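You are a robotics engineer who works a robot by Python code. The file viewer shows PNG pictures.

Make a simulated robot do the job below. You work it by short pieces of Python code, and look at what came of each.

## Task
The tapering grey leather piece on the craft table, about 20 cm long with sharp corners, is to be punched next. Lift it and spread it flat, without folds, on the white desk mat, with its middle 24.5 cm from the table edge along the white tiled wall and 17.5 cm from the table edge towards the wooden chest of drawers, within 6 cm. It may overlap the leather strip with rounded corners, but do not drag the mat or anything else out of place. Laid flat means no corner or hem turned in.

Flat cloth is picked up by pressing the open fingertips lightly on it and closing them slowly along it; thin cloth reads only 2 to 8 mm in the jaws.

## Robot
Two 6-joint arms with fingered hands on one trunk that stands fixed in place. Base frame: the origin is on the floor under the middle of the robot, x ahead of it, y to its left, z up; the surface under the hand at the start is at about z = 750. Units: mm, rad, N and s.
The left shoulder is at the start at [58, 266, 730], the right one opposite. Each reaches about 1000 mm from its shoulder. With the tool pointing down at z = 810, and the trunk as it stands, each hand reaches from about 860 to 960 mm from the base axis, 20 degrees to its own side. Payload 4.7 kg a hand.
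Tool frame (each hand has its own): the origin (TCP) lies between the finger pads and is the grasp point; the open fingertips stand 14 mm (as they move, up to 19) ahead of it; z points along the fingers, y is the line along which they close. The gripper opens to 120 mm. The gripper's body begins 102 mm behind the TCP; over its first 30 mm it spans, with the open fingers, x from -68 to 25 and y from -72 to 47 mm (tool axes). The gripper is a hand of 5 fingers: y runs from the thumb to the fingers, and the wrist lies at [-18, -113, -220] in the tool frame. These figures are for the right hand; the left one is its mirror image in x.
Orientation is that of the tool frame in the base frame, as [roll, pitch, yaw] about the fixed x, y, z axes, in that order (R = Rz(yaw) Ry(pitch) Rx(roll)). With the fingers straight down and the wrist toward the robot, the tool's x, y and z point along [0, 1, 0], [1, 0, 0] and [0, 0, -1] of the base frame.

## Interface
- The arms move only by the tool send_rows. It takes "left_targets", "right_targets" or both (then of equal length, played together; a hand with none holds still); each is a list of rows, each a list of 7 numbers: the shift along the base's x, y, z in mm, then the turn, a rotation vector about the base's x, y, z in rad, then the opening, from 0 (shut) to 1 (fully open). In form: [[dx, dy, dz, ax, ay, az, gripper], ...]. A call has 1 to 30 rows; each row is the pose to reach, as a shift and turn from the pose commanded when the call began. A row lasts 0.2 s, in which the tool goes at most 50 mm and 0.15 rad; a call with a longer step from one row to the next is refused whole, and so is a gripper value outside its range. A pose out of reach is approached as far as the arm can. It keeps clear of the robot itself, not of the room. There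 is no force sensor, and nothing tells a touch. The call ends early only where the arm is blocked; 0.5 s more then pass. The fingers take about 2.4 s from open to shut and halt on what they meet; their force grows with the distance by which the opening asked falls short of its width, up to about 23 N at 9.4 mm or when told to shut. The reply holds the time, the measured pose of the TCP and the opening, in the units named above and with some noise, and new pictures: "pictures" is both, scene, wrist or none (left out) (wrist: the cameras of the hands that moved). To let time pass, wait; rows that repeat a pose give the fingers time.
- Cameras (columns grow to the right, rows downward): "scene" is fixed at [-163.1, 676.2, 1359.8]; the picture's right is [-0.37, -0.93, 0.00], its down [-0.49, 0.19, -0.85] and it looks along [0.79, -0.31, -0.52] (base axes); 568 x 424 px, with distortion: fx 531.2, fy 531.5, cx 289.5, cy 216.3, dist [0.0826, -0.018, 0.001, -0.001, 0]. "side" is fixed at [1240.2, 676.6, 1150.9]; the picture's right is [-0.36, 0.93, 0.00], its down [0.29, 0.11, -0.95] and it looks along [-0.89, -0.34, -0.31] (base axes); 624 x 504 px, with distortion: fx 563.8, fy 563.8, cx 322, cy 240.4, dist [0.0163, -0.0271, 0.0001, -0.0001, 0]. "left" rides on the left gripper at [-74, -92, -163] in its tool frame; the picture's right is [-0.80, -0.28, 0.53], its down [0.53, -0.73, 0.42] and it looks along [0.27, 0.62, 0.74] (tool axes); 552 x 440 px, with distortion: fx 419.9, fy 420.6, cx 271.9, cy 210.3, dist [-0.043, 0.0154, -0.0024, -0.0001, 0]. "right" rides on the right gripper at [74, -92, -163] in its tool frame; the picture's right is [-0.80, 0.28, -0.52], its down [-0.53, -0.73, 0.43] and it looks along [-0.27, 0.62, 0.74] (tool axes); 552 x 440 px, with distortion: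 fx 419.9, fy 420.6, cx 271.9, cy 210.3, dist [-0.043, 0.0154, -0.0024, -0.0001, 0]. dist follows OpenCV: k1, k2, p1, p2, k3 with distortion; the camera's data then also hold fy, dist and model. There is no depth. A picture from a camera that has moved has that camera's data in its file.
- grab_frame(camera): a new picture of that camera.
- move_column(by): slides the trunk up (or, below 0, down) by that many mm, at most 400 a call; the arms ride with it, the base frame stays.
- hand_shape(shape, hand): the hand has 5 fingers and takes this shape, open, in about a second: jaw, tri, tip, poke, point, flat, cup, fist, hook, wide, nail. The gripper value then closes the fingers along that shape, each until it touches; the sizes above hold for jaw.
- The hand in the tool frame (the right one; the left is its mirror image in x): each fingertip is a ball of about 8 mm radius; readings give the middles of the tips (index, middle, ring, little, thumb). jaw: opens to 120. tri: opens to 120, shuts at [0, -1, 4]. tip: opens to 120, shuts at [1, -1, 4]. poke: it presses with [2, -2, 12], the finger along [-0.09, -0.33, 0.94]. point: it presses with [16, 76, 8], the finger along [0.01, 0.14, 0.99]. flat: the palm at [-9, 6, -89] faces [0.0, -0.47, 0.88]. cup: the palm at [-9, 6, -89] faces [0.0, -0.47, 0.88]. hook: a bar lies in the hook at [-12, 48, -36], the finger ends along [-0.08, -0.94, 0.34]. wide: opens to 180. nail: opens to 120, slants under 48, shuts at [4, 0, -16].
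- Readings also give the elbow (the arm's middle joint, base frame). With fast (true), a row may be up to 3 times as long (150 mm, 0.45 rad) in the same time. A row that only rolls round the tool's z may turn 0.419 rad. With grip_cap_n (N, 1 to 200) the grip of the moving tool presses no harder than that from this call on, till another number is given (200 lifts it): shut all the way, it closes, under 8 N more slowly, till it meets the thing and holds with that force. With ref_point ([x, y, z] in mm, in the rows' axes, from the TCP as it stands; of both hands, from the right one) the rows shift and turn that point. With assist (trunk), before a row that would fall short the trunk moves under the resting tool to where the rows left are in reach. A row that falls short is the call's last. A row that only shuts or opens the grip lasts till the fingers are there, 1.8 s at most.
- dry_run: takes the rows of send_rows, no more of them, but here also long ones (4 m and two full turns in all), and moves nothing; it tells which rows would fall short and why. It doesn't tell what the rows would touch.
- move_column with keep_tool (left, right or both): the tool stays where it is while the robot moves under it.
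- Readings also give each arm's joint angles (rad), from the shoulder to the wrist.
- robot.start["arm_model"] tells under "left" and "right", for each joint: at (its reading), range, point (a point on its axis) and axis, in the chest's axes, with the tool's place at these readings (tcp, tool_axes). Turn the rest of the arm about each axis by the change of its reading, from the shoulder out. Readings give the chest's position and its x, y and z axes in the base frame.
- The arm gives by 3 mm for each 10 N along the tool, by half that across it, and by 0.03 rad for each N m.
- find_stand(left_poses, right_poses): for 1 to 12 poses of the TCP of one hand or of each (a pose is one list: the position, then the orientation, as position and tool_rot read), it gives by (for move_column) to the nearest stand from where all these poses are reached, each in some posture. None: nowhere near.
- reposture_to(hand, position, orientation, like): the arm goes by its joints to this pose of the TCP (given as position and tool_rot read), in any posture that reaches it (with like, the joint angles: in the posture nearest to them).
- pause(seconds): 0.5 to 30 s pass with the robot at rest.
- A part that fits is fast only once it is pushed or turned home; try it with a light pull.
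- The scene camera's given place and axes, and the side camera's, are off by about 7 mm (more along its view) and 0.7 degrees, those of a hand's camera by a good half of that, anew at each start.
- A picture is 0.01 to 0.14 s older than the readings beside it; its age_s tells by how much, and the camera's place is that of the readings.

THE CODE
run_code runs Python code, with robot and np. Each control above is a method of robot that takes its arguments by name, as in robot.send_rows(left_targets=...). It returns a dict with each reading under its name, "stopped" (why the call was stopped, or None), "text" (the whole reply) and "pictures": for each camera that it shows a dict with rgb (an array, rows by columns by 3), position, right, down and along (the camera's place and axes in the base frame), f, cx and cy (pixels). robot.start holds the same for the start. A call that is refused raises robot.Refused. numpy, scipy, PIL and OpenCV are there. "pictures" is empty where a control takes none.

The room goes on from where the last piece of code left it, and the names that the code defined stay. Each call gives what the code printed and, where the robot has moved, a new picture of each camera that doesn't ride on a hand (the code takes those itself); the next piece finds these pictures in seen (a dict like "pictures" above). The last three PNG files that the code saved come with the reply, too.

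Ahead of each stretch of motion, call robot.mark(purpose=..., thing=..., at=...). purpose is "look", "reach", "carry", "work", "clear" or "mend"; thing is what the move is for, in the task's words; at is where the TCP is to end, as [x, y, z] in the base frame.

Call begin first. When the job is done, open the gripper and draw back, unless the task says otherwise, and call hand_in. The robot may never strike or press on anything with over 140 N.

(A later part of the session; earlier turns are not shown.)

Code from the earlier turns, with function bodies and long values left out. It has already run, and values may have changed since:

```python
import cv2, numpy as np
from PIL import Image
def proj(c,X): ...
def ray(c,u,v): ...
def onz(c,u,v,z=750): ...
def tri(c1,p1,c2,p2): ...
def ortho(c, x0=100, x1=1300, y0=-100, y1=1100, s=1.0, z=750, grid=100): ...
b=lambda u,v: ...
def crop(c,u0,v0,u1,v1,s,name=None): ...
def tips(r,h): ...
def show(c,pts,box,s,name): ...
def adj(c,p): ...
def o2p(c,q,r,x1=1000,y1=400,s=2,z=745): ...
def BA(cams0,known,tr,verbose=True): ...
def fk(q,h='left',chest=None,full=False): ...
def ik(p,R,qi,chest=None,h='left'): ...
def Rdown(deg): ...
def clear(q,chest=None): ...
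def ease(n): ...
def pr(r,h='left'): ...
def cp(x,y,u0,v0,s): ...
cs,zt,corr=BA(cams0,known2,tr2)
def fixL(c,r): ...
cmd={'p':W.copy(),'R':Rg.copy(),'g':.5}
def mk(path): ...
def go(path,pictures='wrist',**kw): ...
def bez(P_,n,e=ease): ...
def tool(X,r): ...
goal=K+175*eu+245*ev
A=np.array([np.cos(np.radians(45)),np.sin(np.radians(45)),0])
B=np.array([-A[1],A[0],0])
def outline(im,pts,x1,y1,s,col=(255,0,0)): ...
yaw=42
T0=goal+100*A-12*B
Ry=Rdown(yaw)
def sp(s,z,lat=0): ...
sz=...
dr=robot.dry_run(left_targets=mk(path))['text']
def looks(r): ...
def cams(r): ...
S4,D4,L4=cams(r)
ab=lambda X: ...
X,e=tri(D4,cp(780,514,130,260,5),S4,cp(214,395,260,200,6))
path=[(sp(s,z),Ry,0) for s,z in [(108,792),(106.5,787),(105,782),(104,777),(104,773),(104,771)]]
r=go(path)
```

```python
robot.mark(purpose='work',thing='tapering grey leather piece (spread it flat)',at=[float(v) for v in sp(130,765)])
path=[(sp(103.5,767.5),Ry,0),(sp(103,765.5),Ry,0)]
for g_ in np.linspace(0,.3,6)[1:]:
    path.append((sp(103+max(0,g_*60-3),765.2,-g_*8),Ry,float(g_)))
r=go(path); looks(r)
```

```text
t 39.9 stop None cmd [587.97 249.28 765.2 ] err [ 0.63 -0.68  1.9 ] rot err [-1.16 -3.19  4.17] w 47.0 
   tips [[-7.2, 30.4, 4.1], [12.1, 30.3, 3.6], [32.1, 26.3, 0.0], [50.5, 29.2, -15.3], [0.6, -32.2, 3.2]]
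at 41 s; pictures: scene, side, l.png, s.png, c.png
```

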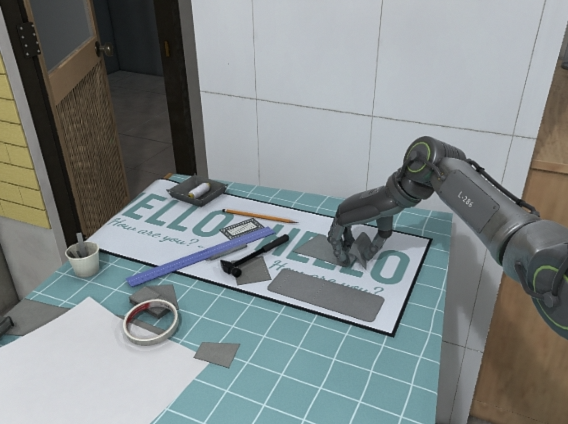

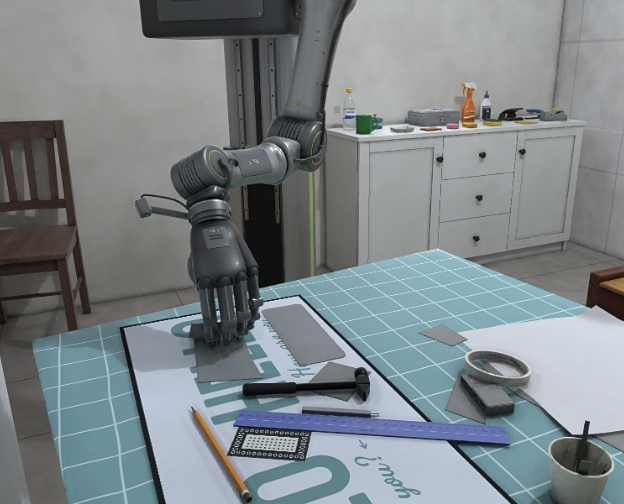

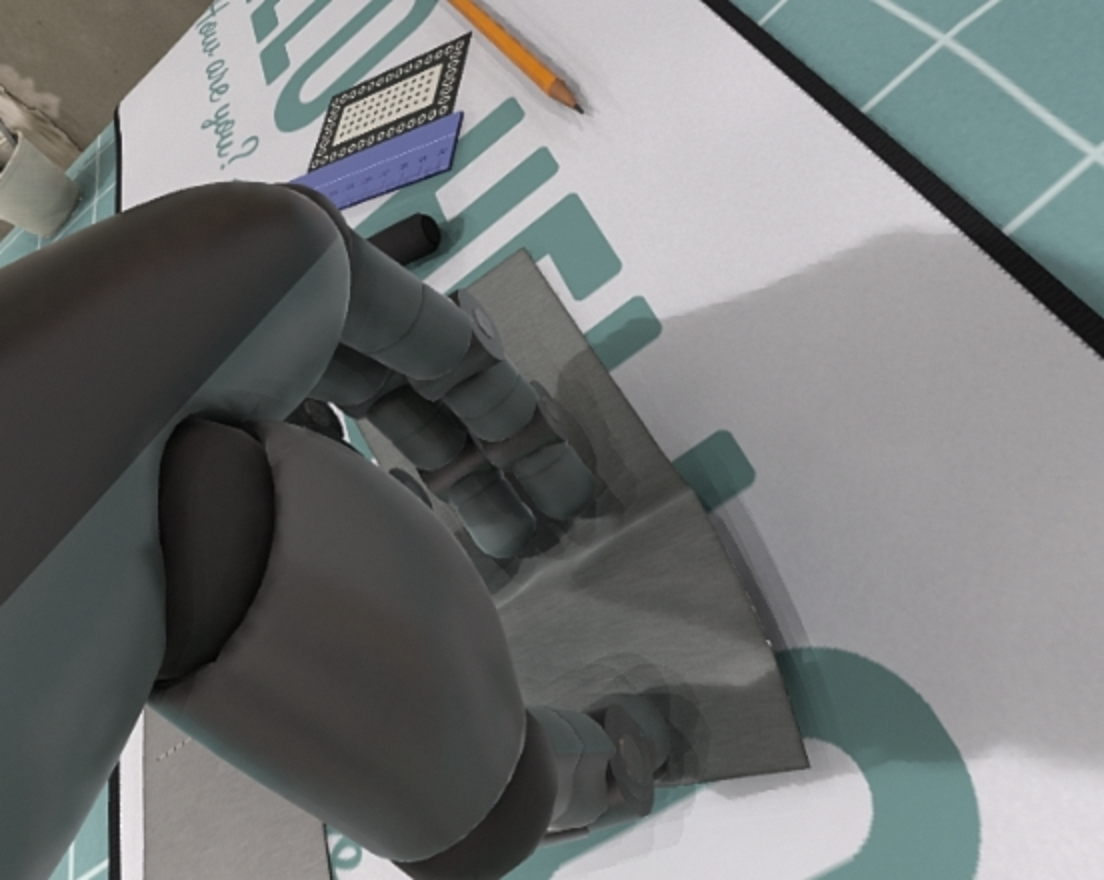

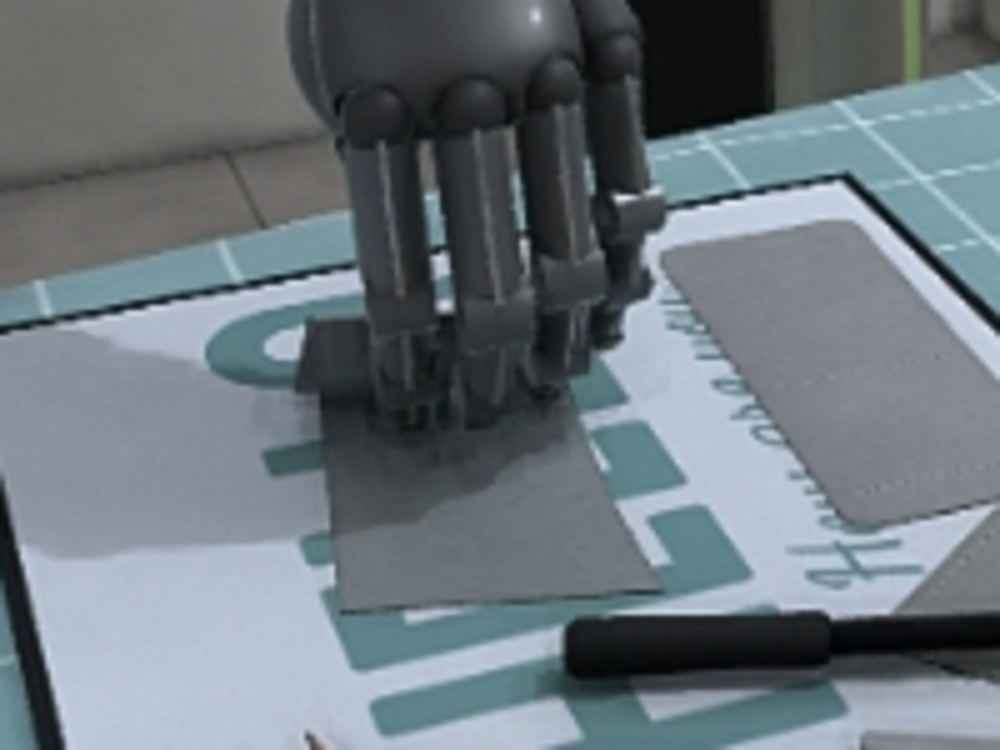

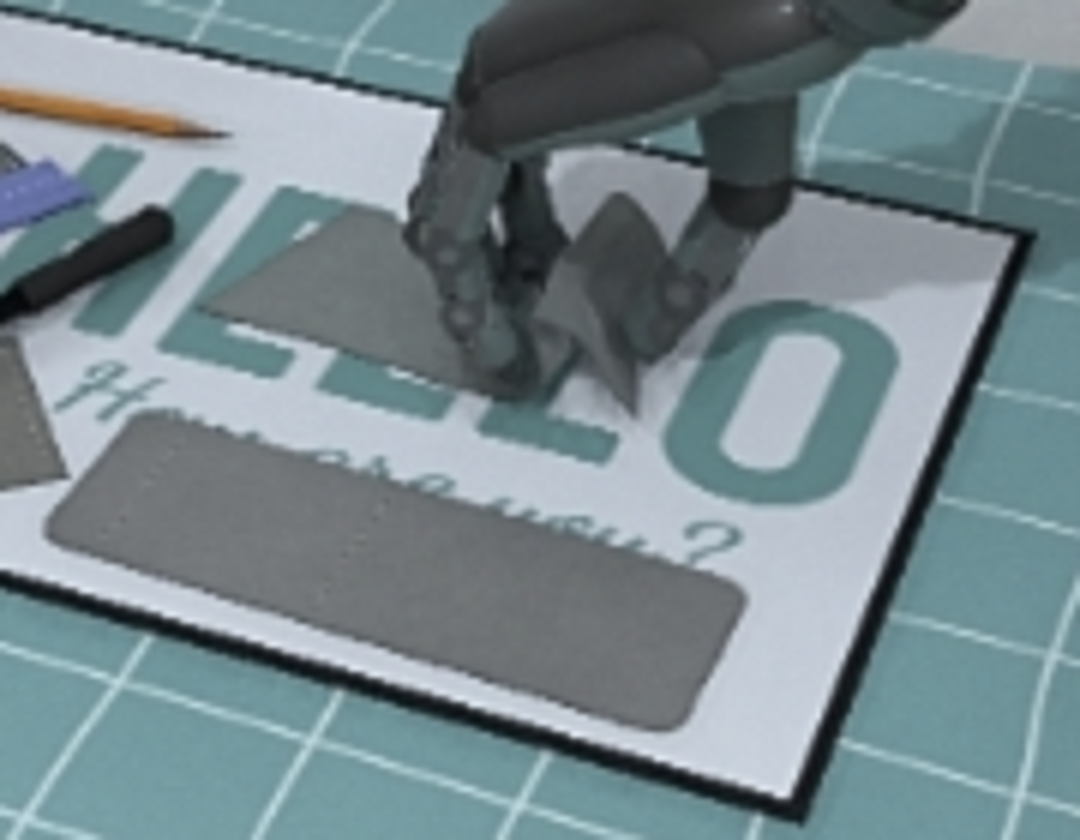

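```python
path=[]
for f in np.linspace(0,1,6)[1:]:
    path.append((sp(118+13*f,765.6,-2.4),Ry,float(.39+(.58-.39)*f)))
r=go(path); looks(r)
```

```text
t 42.5 stop None cmd [578.77 240.08 765.6 ] err [2.33 1.52 0.2 ] rot err [ 0.18 -4.68  4.17] w 72.3 
   tips [[-6.6, 51.4, 2.4], [13.9, 50.4, 3.4], [32.8, 42.9, 0.2], [50.2, 43.7, -13.9], [0.5, -42.7, 3.0]]
at 43 s; pictures: scene, side, l.png, s.png, c.png
```

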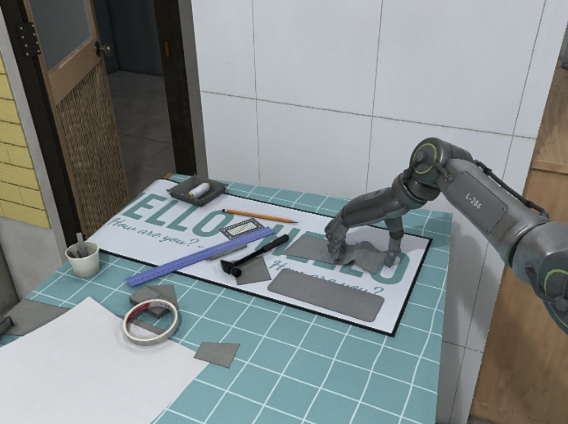

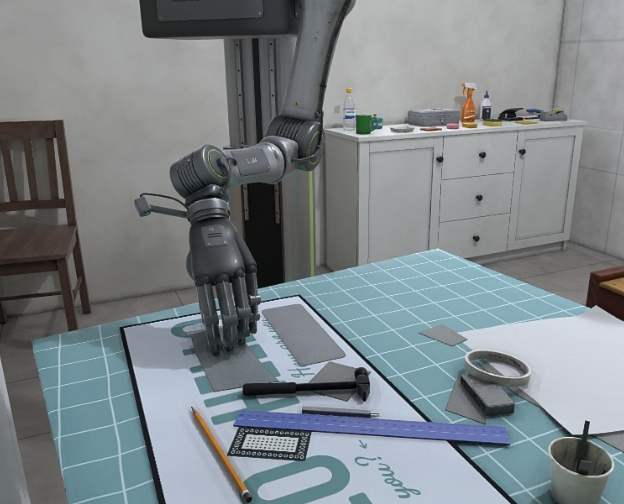

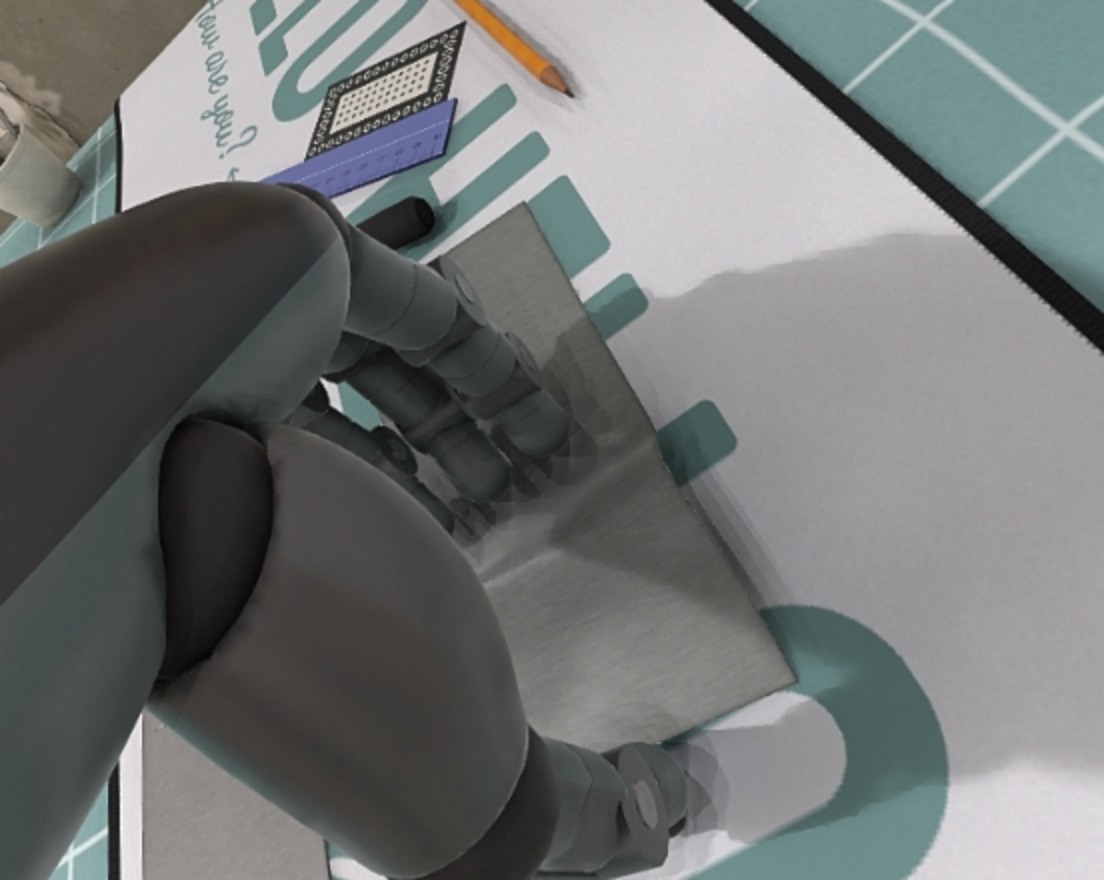

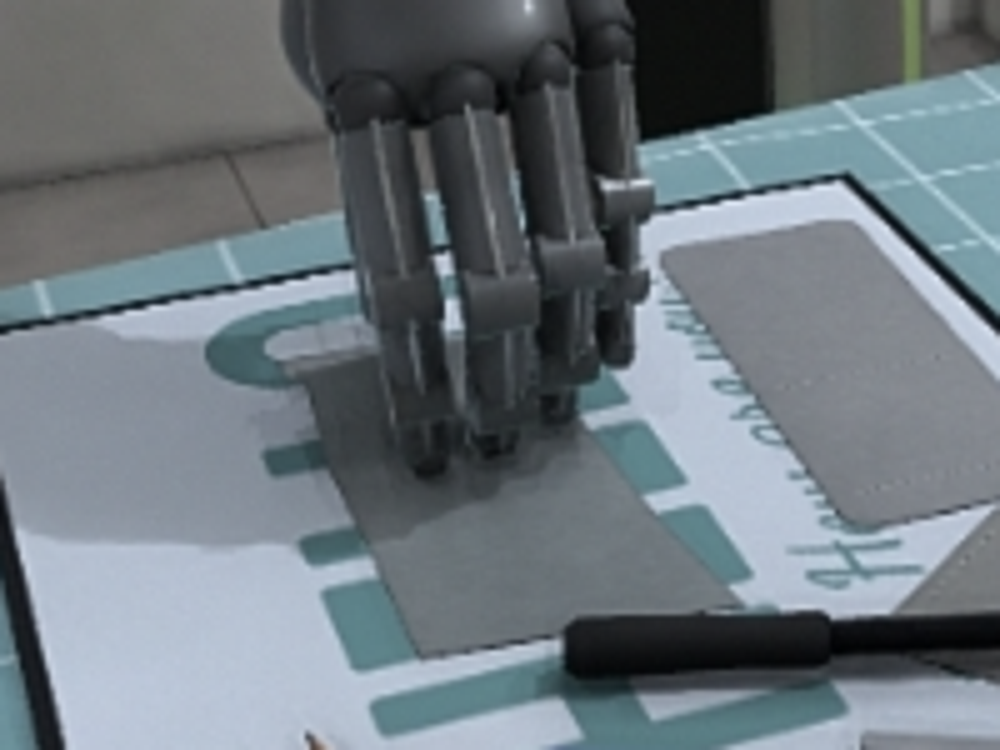

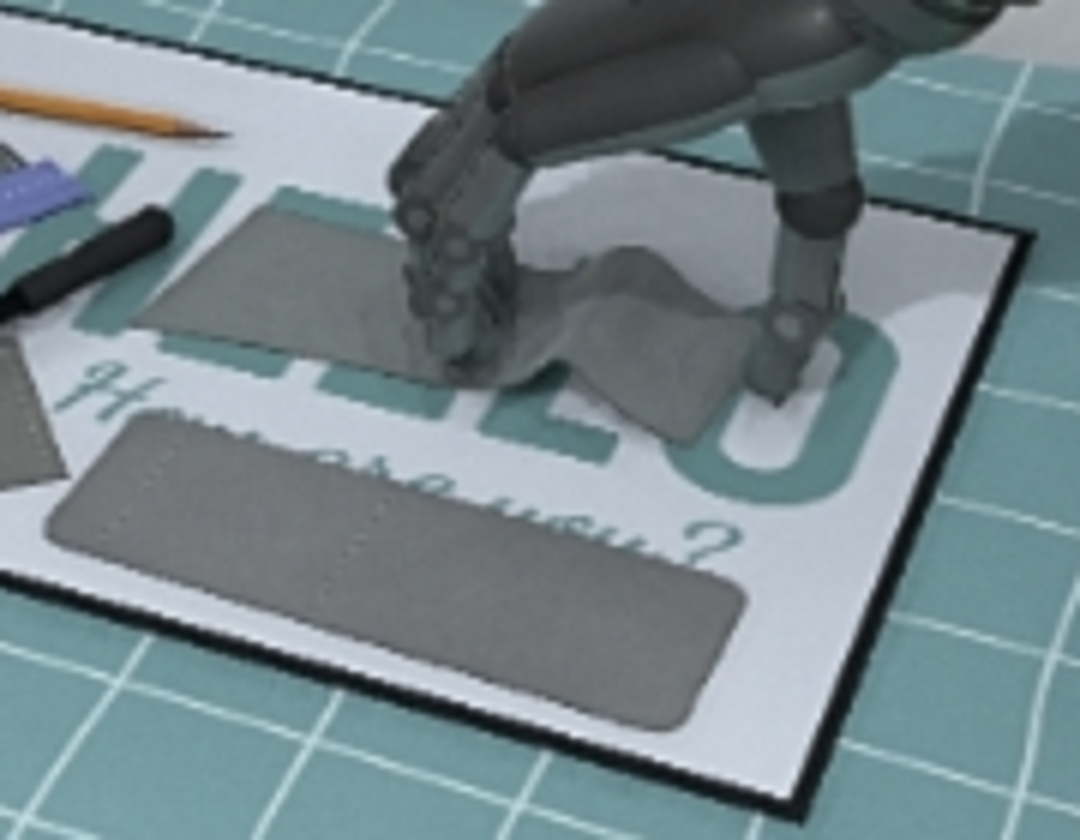

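```python
S5,D5,L5=cams(r)
for n,l,s in [('nearA',(797,682),(760,322)),('farA',(525,202),(258,207))]:
    X,e=tri(L5,cp(*l,0,0,2),S5,cp(*s,260,200,6)); print(n,X,np.array(e),'ab',ab(X),ab(onz(L5,*cp(*l,0,0,2),752.5)))
for n,s in [('nearB',(690,445)),('farB',(128,326))]: print(n,ab(onz(S5,*cp(*s,260,200,6),752.5)))
print('tips',[ab(t) for t in tips(r,'left')])
Image.fromarray(np.hstack([ortho(S5,450,760,120,450,2.6,752,50),ortho(L5,450,760,120,450,2.6,752,50)])).save('o_cmp.png')
crop(S5,320,220,420,290,12,'c.png')
```

```text
nearA [582.94 194.76 751.42] [2.69 2.69] ab [-60.11 -49.4  751.42] [-63.27 -49.71 752.5 ]
farA [710.36 322.95 751.57] [0.2 0.2] ab [120.64 -48.85 751.57] [119.7  -49.04 752.5 ]
nearB [-55.52  24.34 752.5 ]
farB [130.92  35.99 752.5 ]
tips [array([ 22.75, -24.05, 763.6 ]), array([ 22.74,  -3.53, 762.54]), array([ 16.15,  15.72, 765.66]), array([ 17.74,  33.11, 779.71]), array([-70.9 , -12.43, 762.65])]
at 43 s; pictures: o_cmp.png, c.png
```

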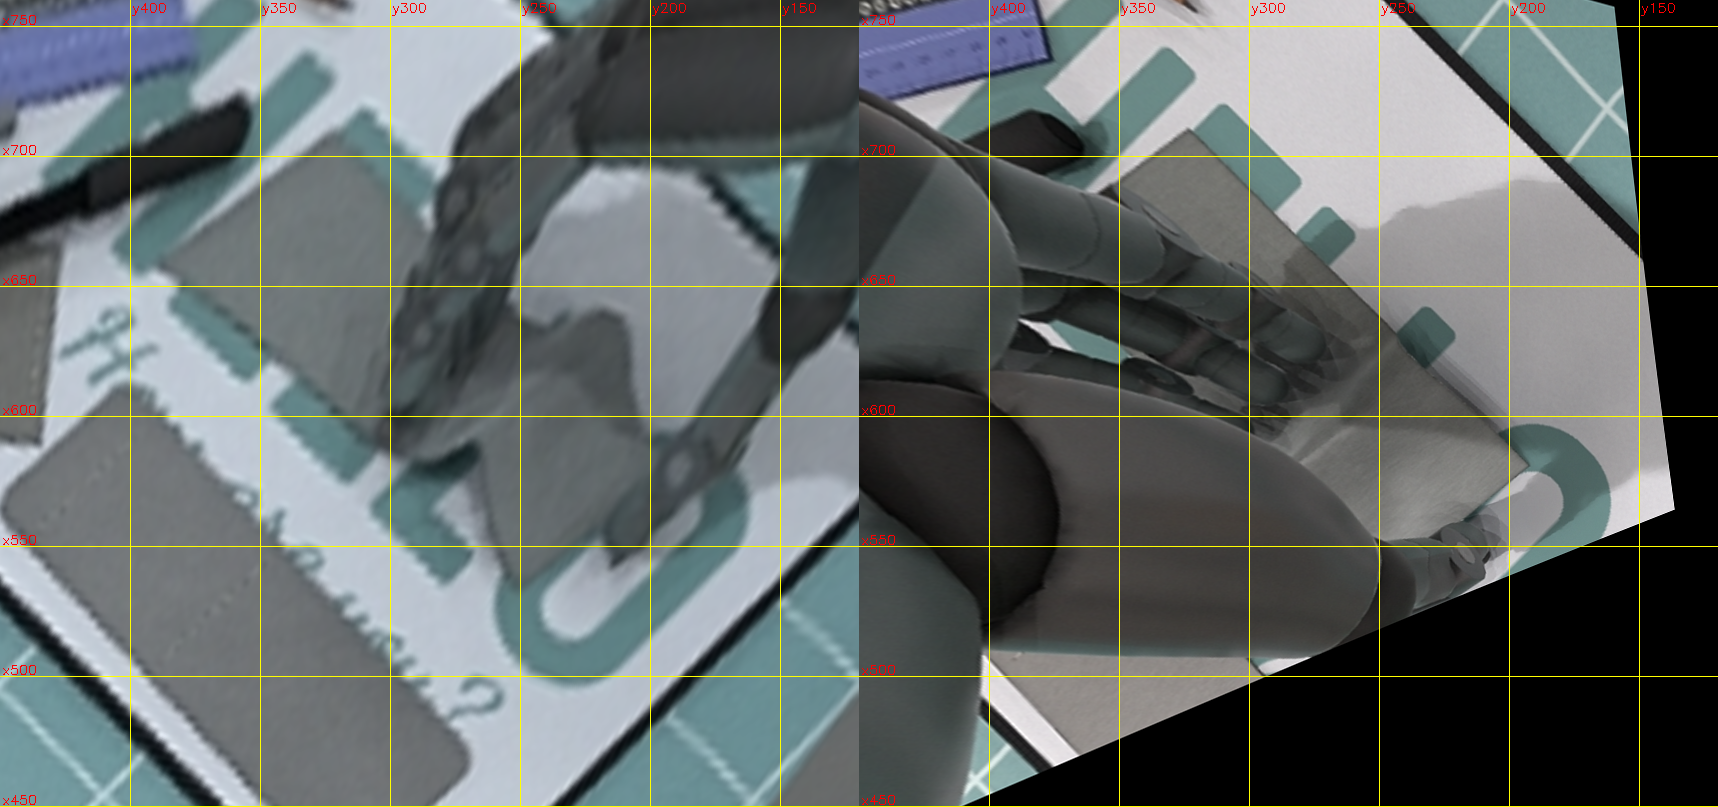

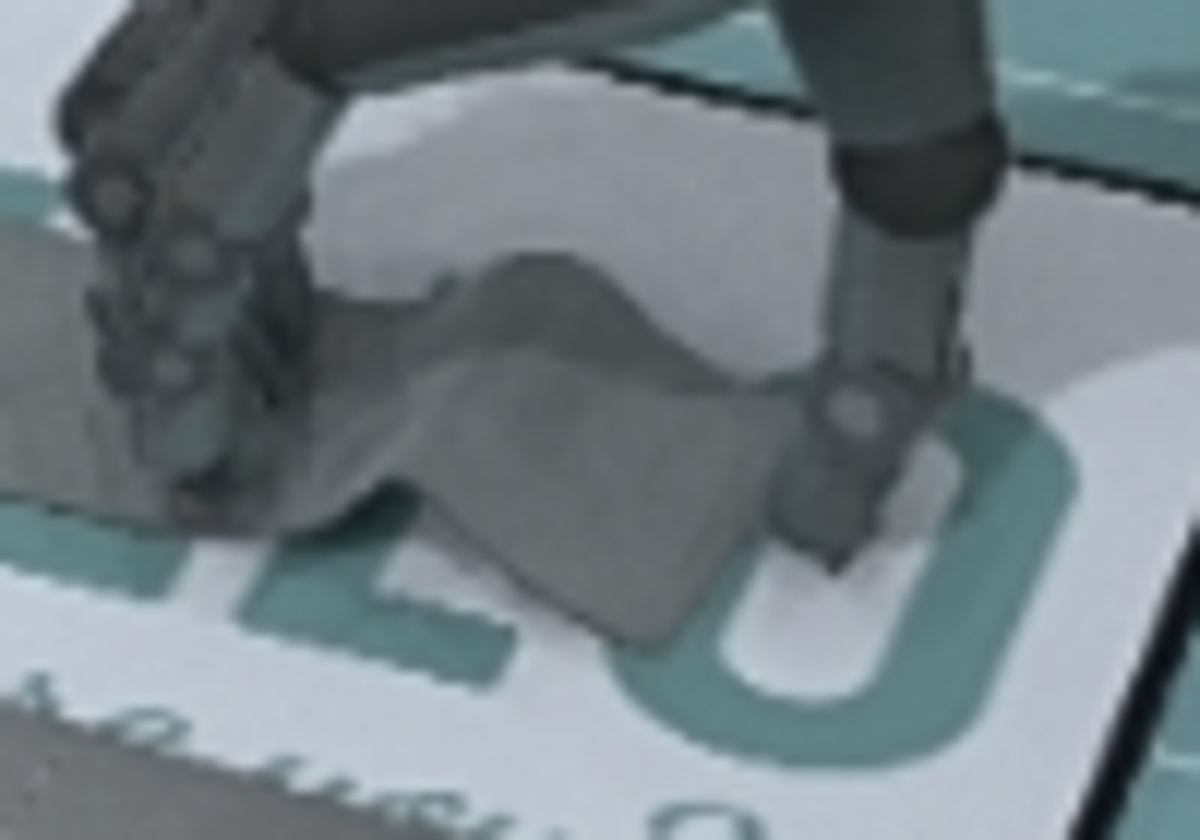

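```python
robot.mark(purpose='clear',thing='tapering grey leather piece',at=[float(v) for v in sp(190,805,-2.4)])
pts=bez([cmd['p'],sp(131,800,-2.4),sp(150,806,-2.4),sp(190,805,-2.4)],7)
r=go([(p,Ry,.58) for p in pts]); looks(r)
```

```text
t 43.5 stop None cmd [537.05 198.36 805.  ] err [ 44.15  42.84 -38.2 ] rot err [-0.42 -2.52  1.17] w 69.1 
   tips [[-7.6, 43.1, 4.7], [13.2, 42.8, 4.4], [33.1, 43.9, 0.3], [50.5, 47.2, -14.1], [0.5, -43.6, 2.6]]
at 43 s; pictures: scene, side, l.png, s.png, c.png
```

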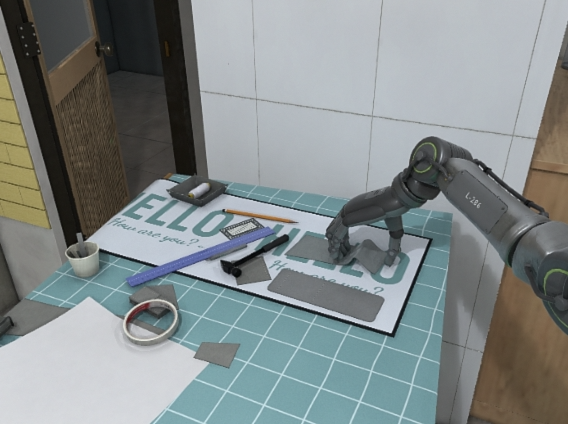

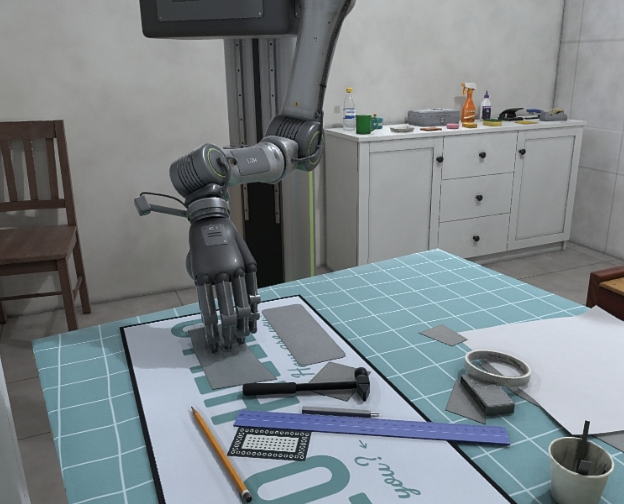

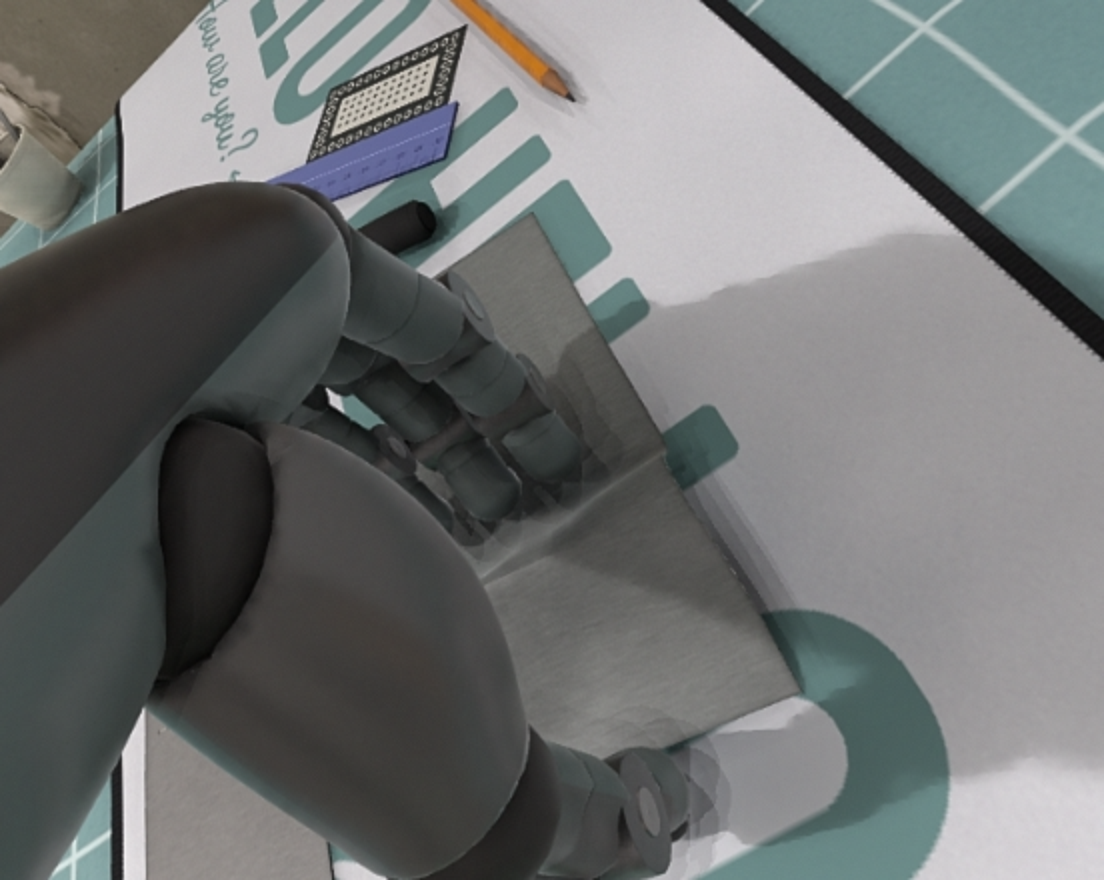

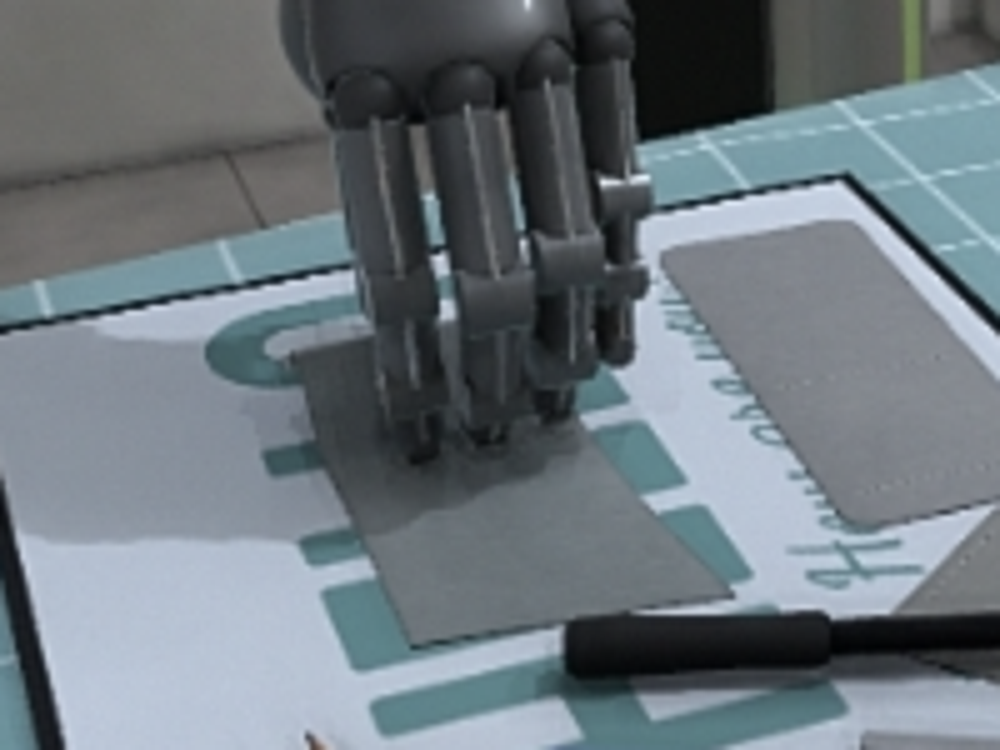

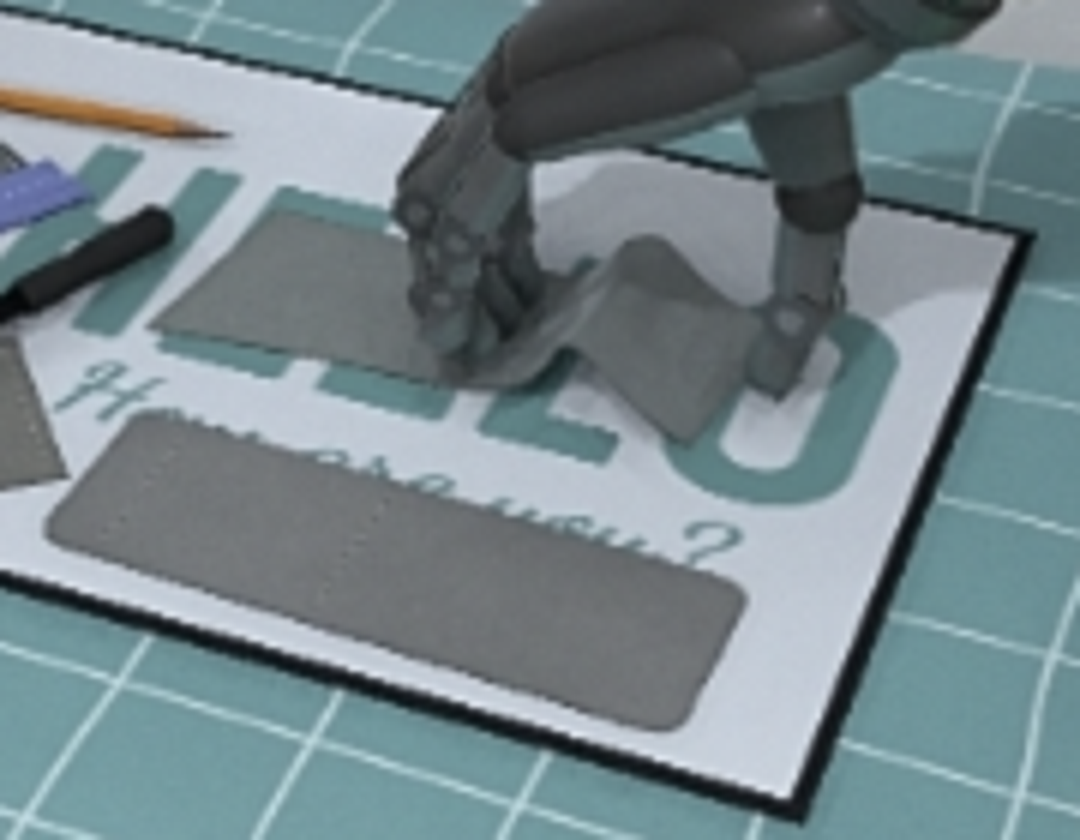

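```python
print(r['text'])
print(robot.dry_run(left_targets=[[0,0,z,0,0,0,.58] for z in (10,25,40)])['text'])
print(robot.dry_run(left_targets=[[0,0,0,0,0,0,.58]])['text']); print(tips(r,'left'))
```

```text
time_s: 43.5
left_position: [581.2, 241.2, 766.8]
left_tool_rot: [3.14, 0.002, 2.305]
left_width: 69.1
left_shape: jaw
left_fingertips: [[-7.6, 43.1, 4.7], [13.2, 42.8, 4.4], [33.1, 43.9, 0.3], [50.5, 47.2, -14.1], [0.5, -43.6, 2.6]]
left_joint angles: [0.127, -0.159, 0.0, 1.541, -0.628, -1.203, 0.846]
left_elbow: [155.1, 197.5, 991.6]
left hand out of reach, approached as far as the arm can: row 1 (row 1: the arm would meet the robot's body; short by 4.0 mm and 0.0 rad)
right_position: [701.0, 115.1, 1619.8]
right_tool_rot: [-3.139, 0.001, 1.571]
right_width: 119.9
right_shape: jaw
right_fingertips: [[6.9, 68.5, 4.2], [-13.4, 67.5, 5.2], [-33.3, 68.9, 0.3], [-50.7, 66.9, -22.2], [-0.1, -69.1, 2.9]]
right_joint angles: [2.026, -0.019, 0.0, 0.731, 0.176, -2.018, 0.576]
right_elbow: [439.0, -67.8, 1596.2]
left joints allow a turn about the tool's z of: [3.84, 0.0]
trunk travel left (down, up): [-884.0, 56.0]
chest position: [5.8, 1.8, 1405.8]
chest axes: [[1.0, -0.0001, -0.004], [0.0, 1.0, -0.001], [0.004, 0.001, 1.0]]
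left hand would fall short: row 1, 2, 3 (row 1: the arm would meet the robot's body; short by 10.0 mm and 0.0 rad; the last pose is in reach with the trunk moved by 50.0 mm; with assist the robot looks for a place from which the rows are in reach)
left fingertips at the last pose, as now bent (base frame): [[618.0, 266.0, 802.0], [605.0, 281.0, 803.0], [592.0, 297.0, 807.0], [583.0, 311.0, 821.0], [549.0, 213.0, 804.0]]
every row is in reach
left fingertips at the last pose, as now bent (base frame): [[618.0, 266.0, 762.0], [605.0, 281.0, 763.0], [592.0, 297.0, 767.0], [583.0, 311.0, 781.0], [549.0, 213.0, 764.0]]
[[618.3  264.43 762.18]
 [604.14 279.67 762.44]
 [591.61 295.18 766.5 ]
 [582.37 310.32 780.87]
 [548.5  212.36 764.13]]
at 43 s; pictures: scene, side
```

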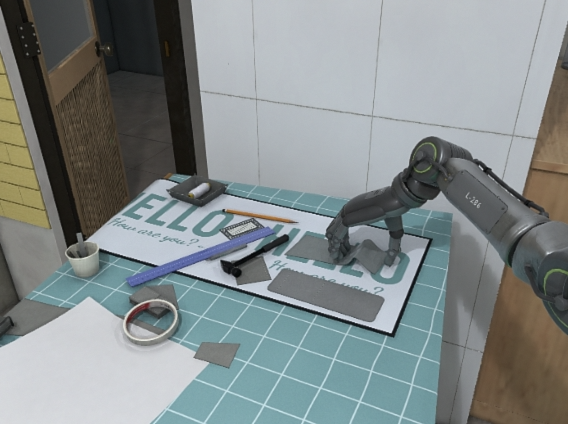

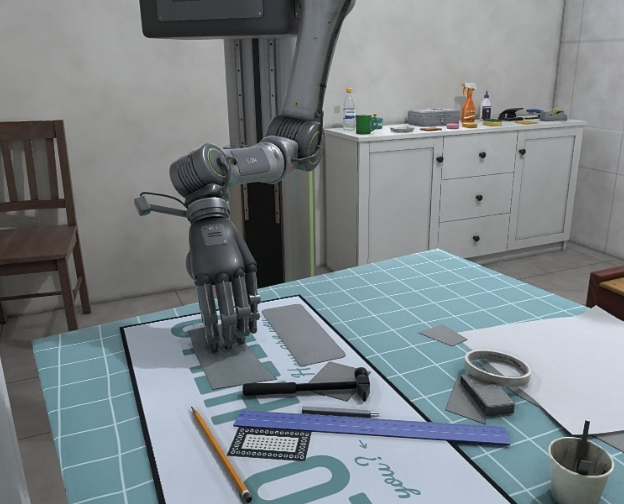

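```python
cmd.update(p=np.array([581.2,241.2,766.8]),R=Rdown(42),g=.58)
pA=cmd['p'].copy()
path=[(pA+np.array([dx,dy,dz]),Rdown(y_),.58) for dx,dy,dz,y_ in [(0,0,4,41),(0,0,13,38.5),(-1,0,26,34),(-4,-1,38,28),(-8,-3,46,22),(-10,-4,48,19)]]
dr=robot.dry_run(left_targets=mk(path))['text']; print(dr)
if dr.startswith('every row'):
    robot.mark(purpose='clear',thing='tapering grey leather piece',at=[float(v) for v in path[-1][0]])
    r=go(path); print(r['left_joint angles']); looks(r)
```

```text
every row is in reach
left fingertips at the last pose, as now bent (base frame): [[614.0, 246.0, 810.0], [608.0, 265.0, 811.0], [602.0, 284.0, 815.0], [599.0, 301.0, 829.0], [530.0, 224.0, 812.0]]
t 45.5 stop None cmd [571.2 237.2 814.8] err [1.2 3.2 1.1] rot err [1.37 2.16 1.59] w 68.8 
   tips [[-7.6, 43.1, 4.7], [13.2, 42.8, 4.4], [33.1, 43.9, 0.3], [50.5, 47.2, -14.1], [0.5, -43.6, 2.6]]
[0.072, -0.105, 0.0, 1.768, -0.321, -1.222, 0.342]
at 45 s; pictures: scene, side, l.png, s.png, c.png
```

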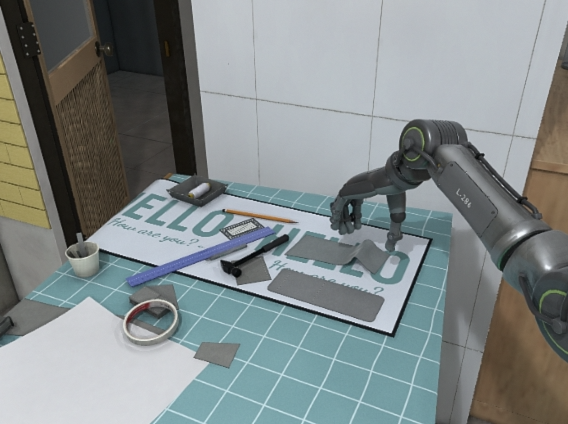

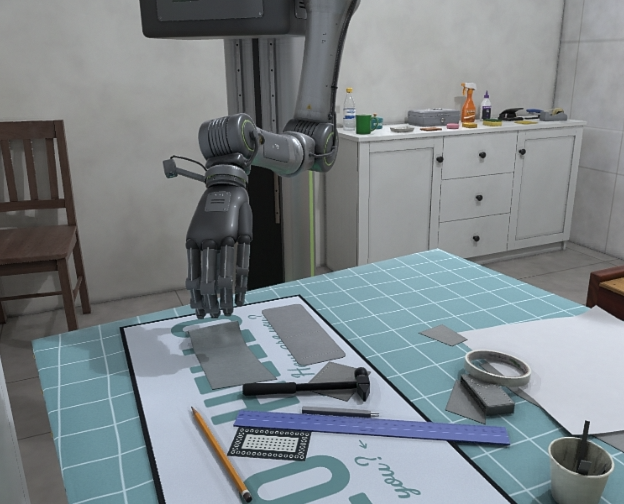

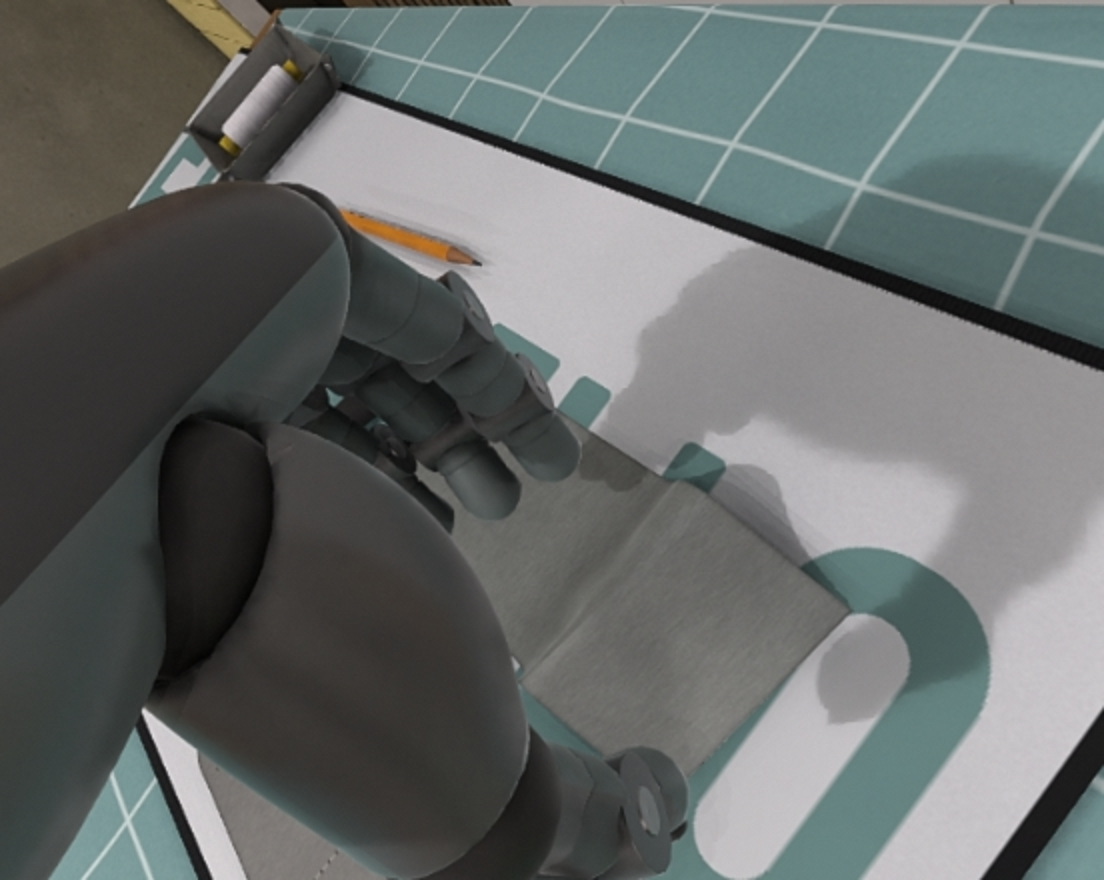

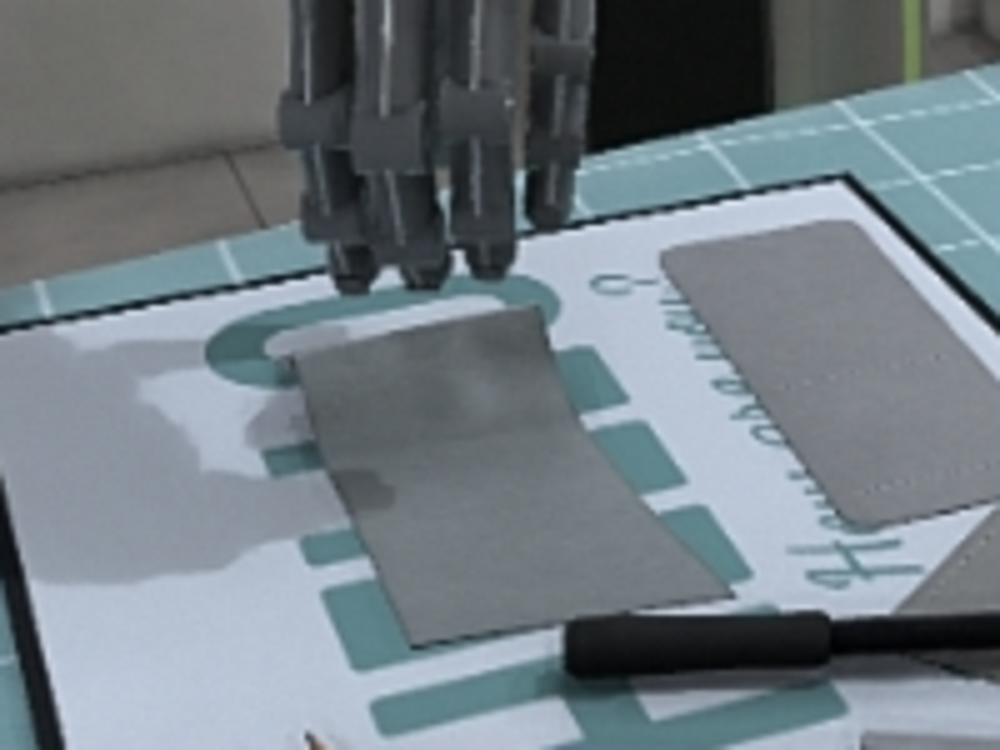

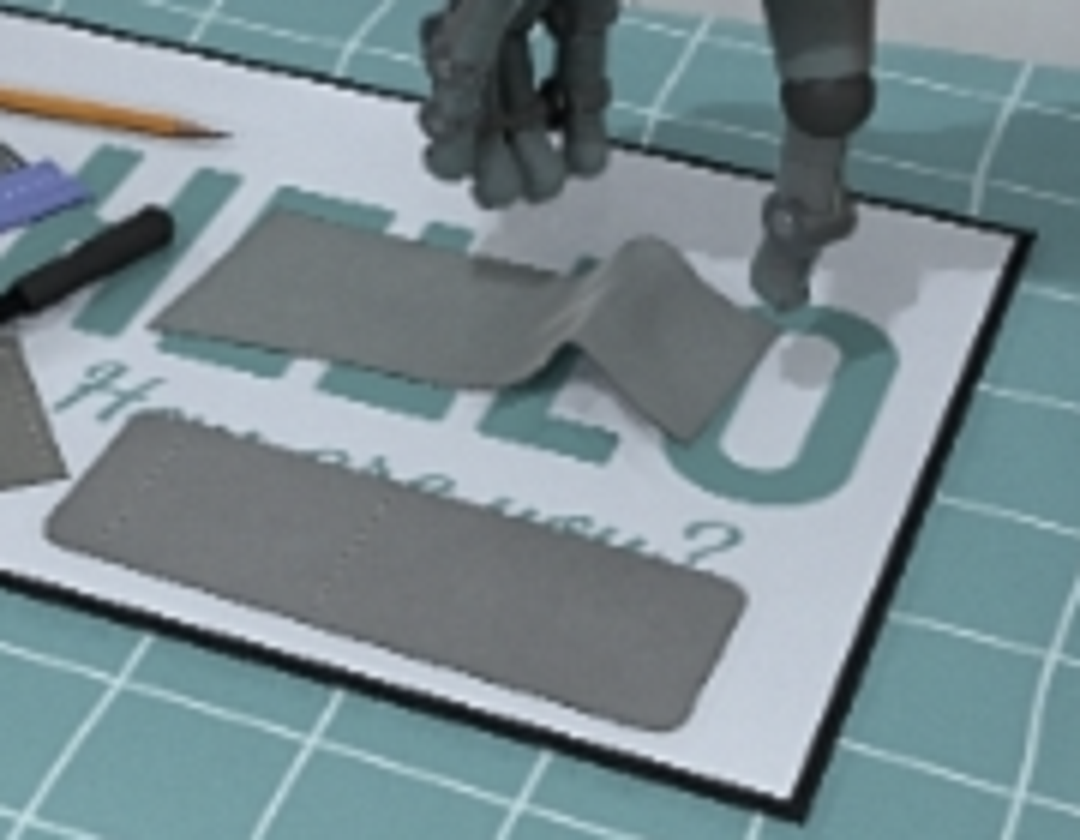

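```python
S6,D6,L6=cams(r)
for n,l,s in [('nearA',(851,611),(780,327)),('crestB',(521,680),(572,342))]:
    X,e=tri(L6,cp(*l,0,0,2),S6,cp(*s,260,200,6)); print(n,np.array(e),'ab',ab(X))
for n,s in [('nearB',(690,443)),('farB',(148,327)),('farA',(275,210))]: print(n,ab(onz(S6,*cp(*s,260,200,6),752.5)))
def abp(a_,b_,z): p=goal+a_*A+b_*B; p=p.copy(); p[2]=z; return p
for y_ in (19,10,0):
    path=[(abp(-42,-11,790),Rdown(y_),1),(abp(-44,-11,765),Rdown(y_),1),(abp(-80,-8,765),Rdown(y_),1),(abp(-88,-8,790),Rdown(y_),1),(abp(-88,10,830),Rdown(y_),1)]
    print(y_,robot.dry_run(left_targets=mk(path))['text'])
```

```text
nearA [0.59 0.59] ab [-64.7  -49.63 751.74]
crestB [1.36 1.36] ab [-13.72  20.62 778.19]
nearB [-55.23  23.36 752.5 ]
farB [124.67  33.89 752.5 ]
farA [113.73 -47.84 752.5 ]
19 left hand would fall short: row 3, 4, 5 (row 3: the arm would meet the robot's body; short by 12.0 mm and 0.0 rad; no clear posture reaches the last pose from here; it does with the tool turned by [-0.087, 0.244, 0.0] rad about the base axes; with assist the robot looks for a place from which the rows are in reach)
left fingertips at the last pose, as now bent (base frame): [[564.0, 226.0, 825.0], [558.0, 245.0, 826.0], [552.0, 264.0, 830.0], [549.0, 281.0, 844.0], [480.0, 204.0, 827.0]]
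10 left hand would fall short: row 4, 5 (row 4: the arm would meet the robot's body; short by 8.0 mm and 0.0 rad; the last pose is in reach with the trunk moved by 50.0 mm; with assist the robot looks for a place from which the rows are in reach)
left fingertips at the last pose, as now bent (base frame): [[565.0, 219.0, 825.0], [561.0, 239.0, 826.0], [559.0, 259.0, 830.0], [559.0, 276.0, 844.0], [478.0, 211.0, 827.0]]
0 every row is in reach
left fingertips at the last pose, as now bent (base frame): [[564.0, 212.0, 825.0], [564.0, 232.0, 826.0], [565.0, 252.0, 830.0], [568.0, 269.0, 844.0], [477.0, 219.0, 827.0]]
at 45 s; pictures: scene, side
```

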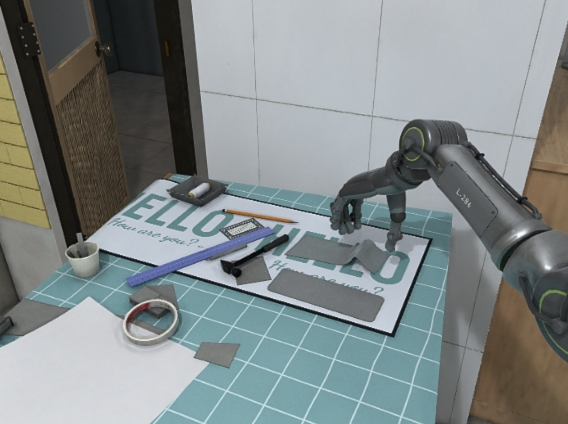

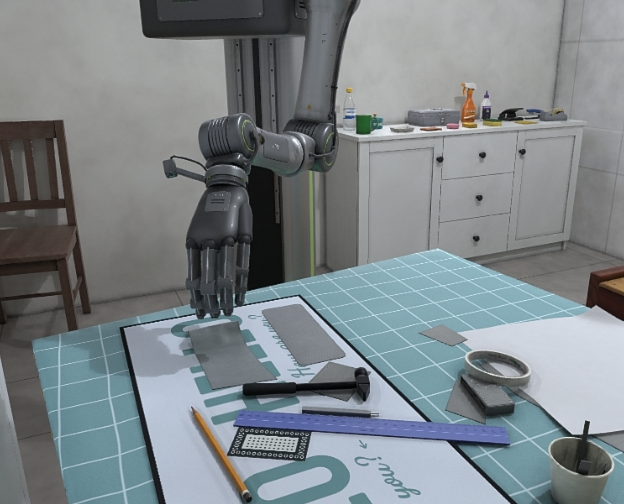

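```python
robot.mark(purpose='work',thing='tapering grey leather piece (smooth the ridge out)',at=[float(v) for v in abp(-81,-8,765.5)])
r=robot.hand_shape(shape='poke',hand='left'); pr(r)
ft=np.array(r['left_fingertips']); 
R2=Rdown(-4); off=R2@np.array([ft[0][0],ft[0][1],0]); print(off)
cmd['g']=1
pB=abp(-45,-12,766)-off
pts=bez([cmd['p'],abp(-38,-12,800)-off,abp(-41,-12,780)-off,pB],7)
fs=np.clip(ease(7)*1.35,0,1)
path=[(p,Rdown(19-23*f),1) for p,f in zip(pts,fs)]
dr=robot.dry_run(left_targets=mk(path))['text']; print(dr)
```

```text
47.1 None [572.1, 240.4, 816.0] [-3.14, -0.002, 1.904] 0.2 
 tips [[-1.7, 5.3, 5.3], [11.2, -4.2, -48.9], [30.3, -8.9, -61.7], [46.3, -10.7, -68.5], [-12.6, 1.0, -47.6]] 
 q [0.072, -0.105, 0.0, 1.768, -0.323, -1.22, 0.344] chest [5.7, 2.0, 1405.8]
[ 5.17 -2.07  0.  ]
every row is in reach
left fingertips at the last pose, as now bent (base frame): [[567.0, 233.0, 761.0], [559.0, 247.0, 816.0], [556.0, 266.0, 828.0], [554.0, 282.0, 834.0], [562.0, 223.0, 813.0]]
at 47 s; pictures: scene, side
```

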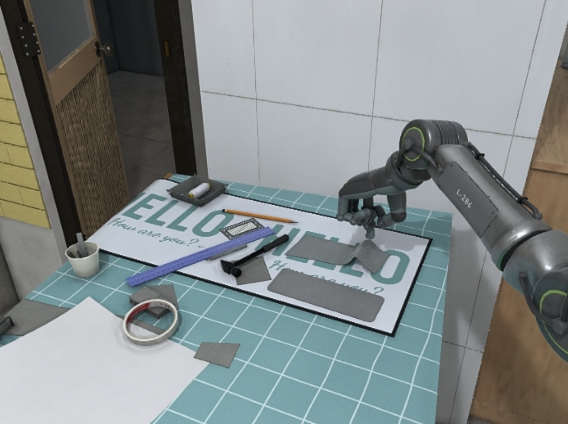

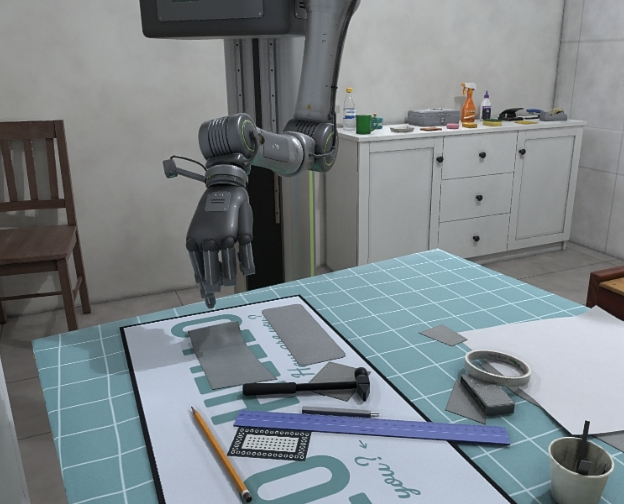

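```python
r=go(path); print(ab(tips(r,'left')[0])); looks(r)
```

```text
t 49.0 stop None cmd [562.01 233.95 766.  ] err [ 0.49  0.05 -0.3 ] rot err [-0.74  3.65 -1.98] w 0.2 
   tips [[-3.9, -1.0, 2.9], [9.8, -4.0, -56.6], [30.7, -8.3, -65.4], [43.7, -10.3, -72.9], [-7.2, -3.8, -48.7]]
[-50.42  -8.99 762.81]
at 49 s; pictures: scene, side, l.png, s.png, c.png
```

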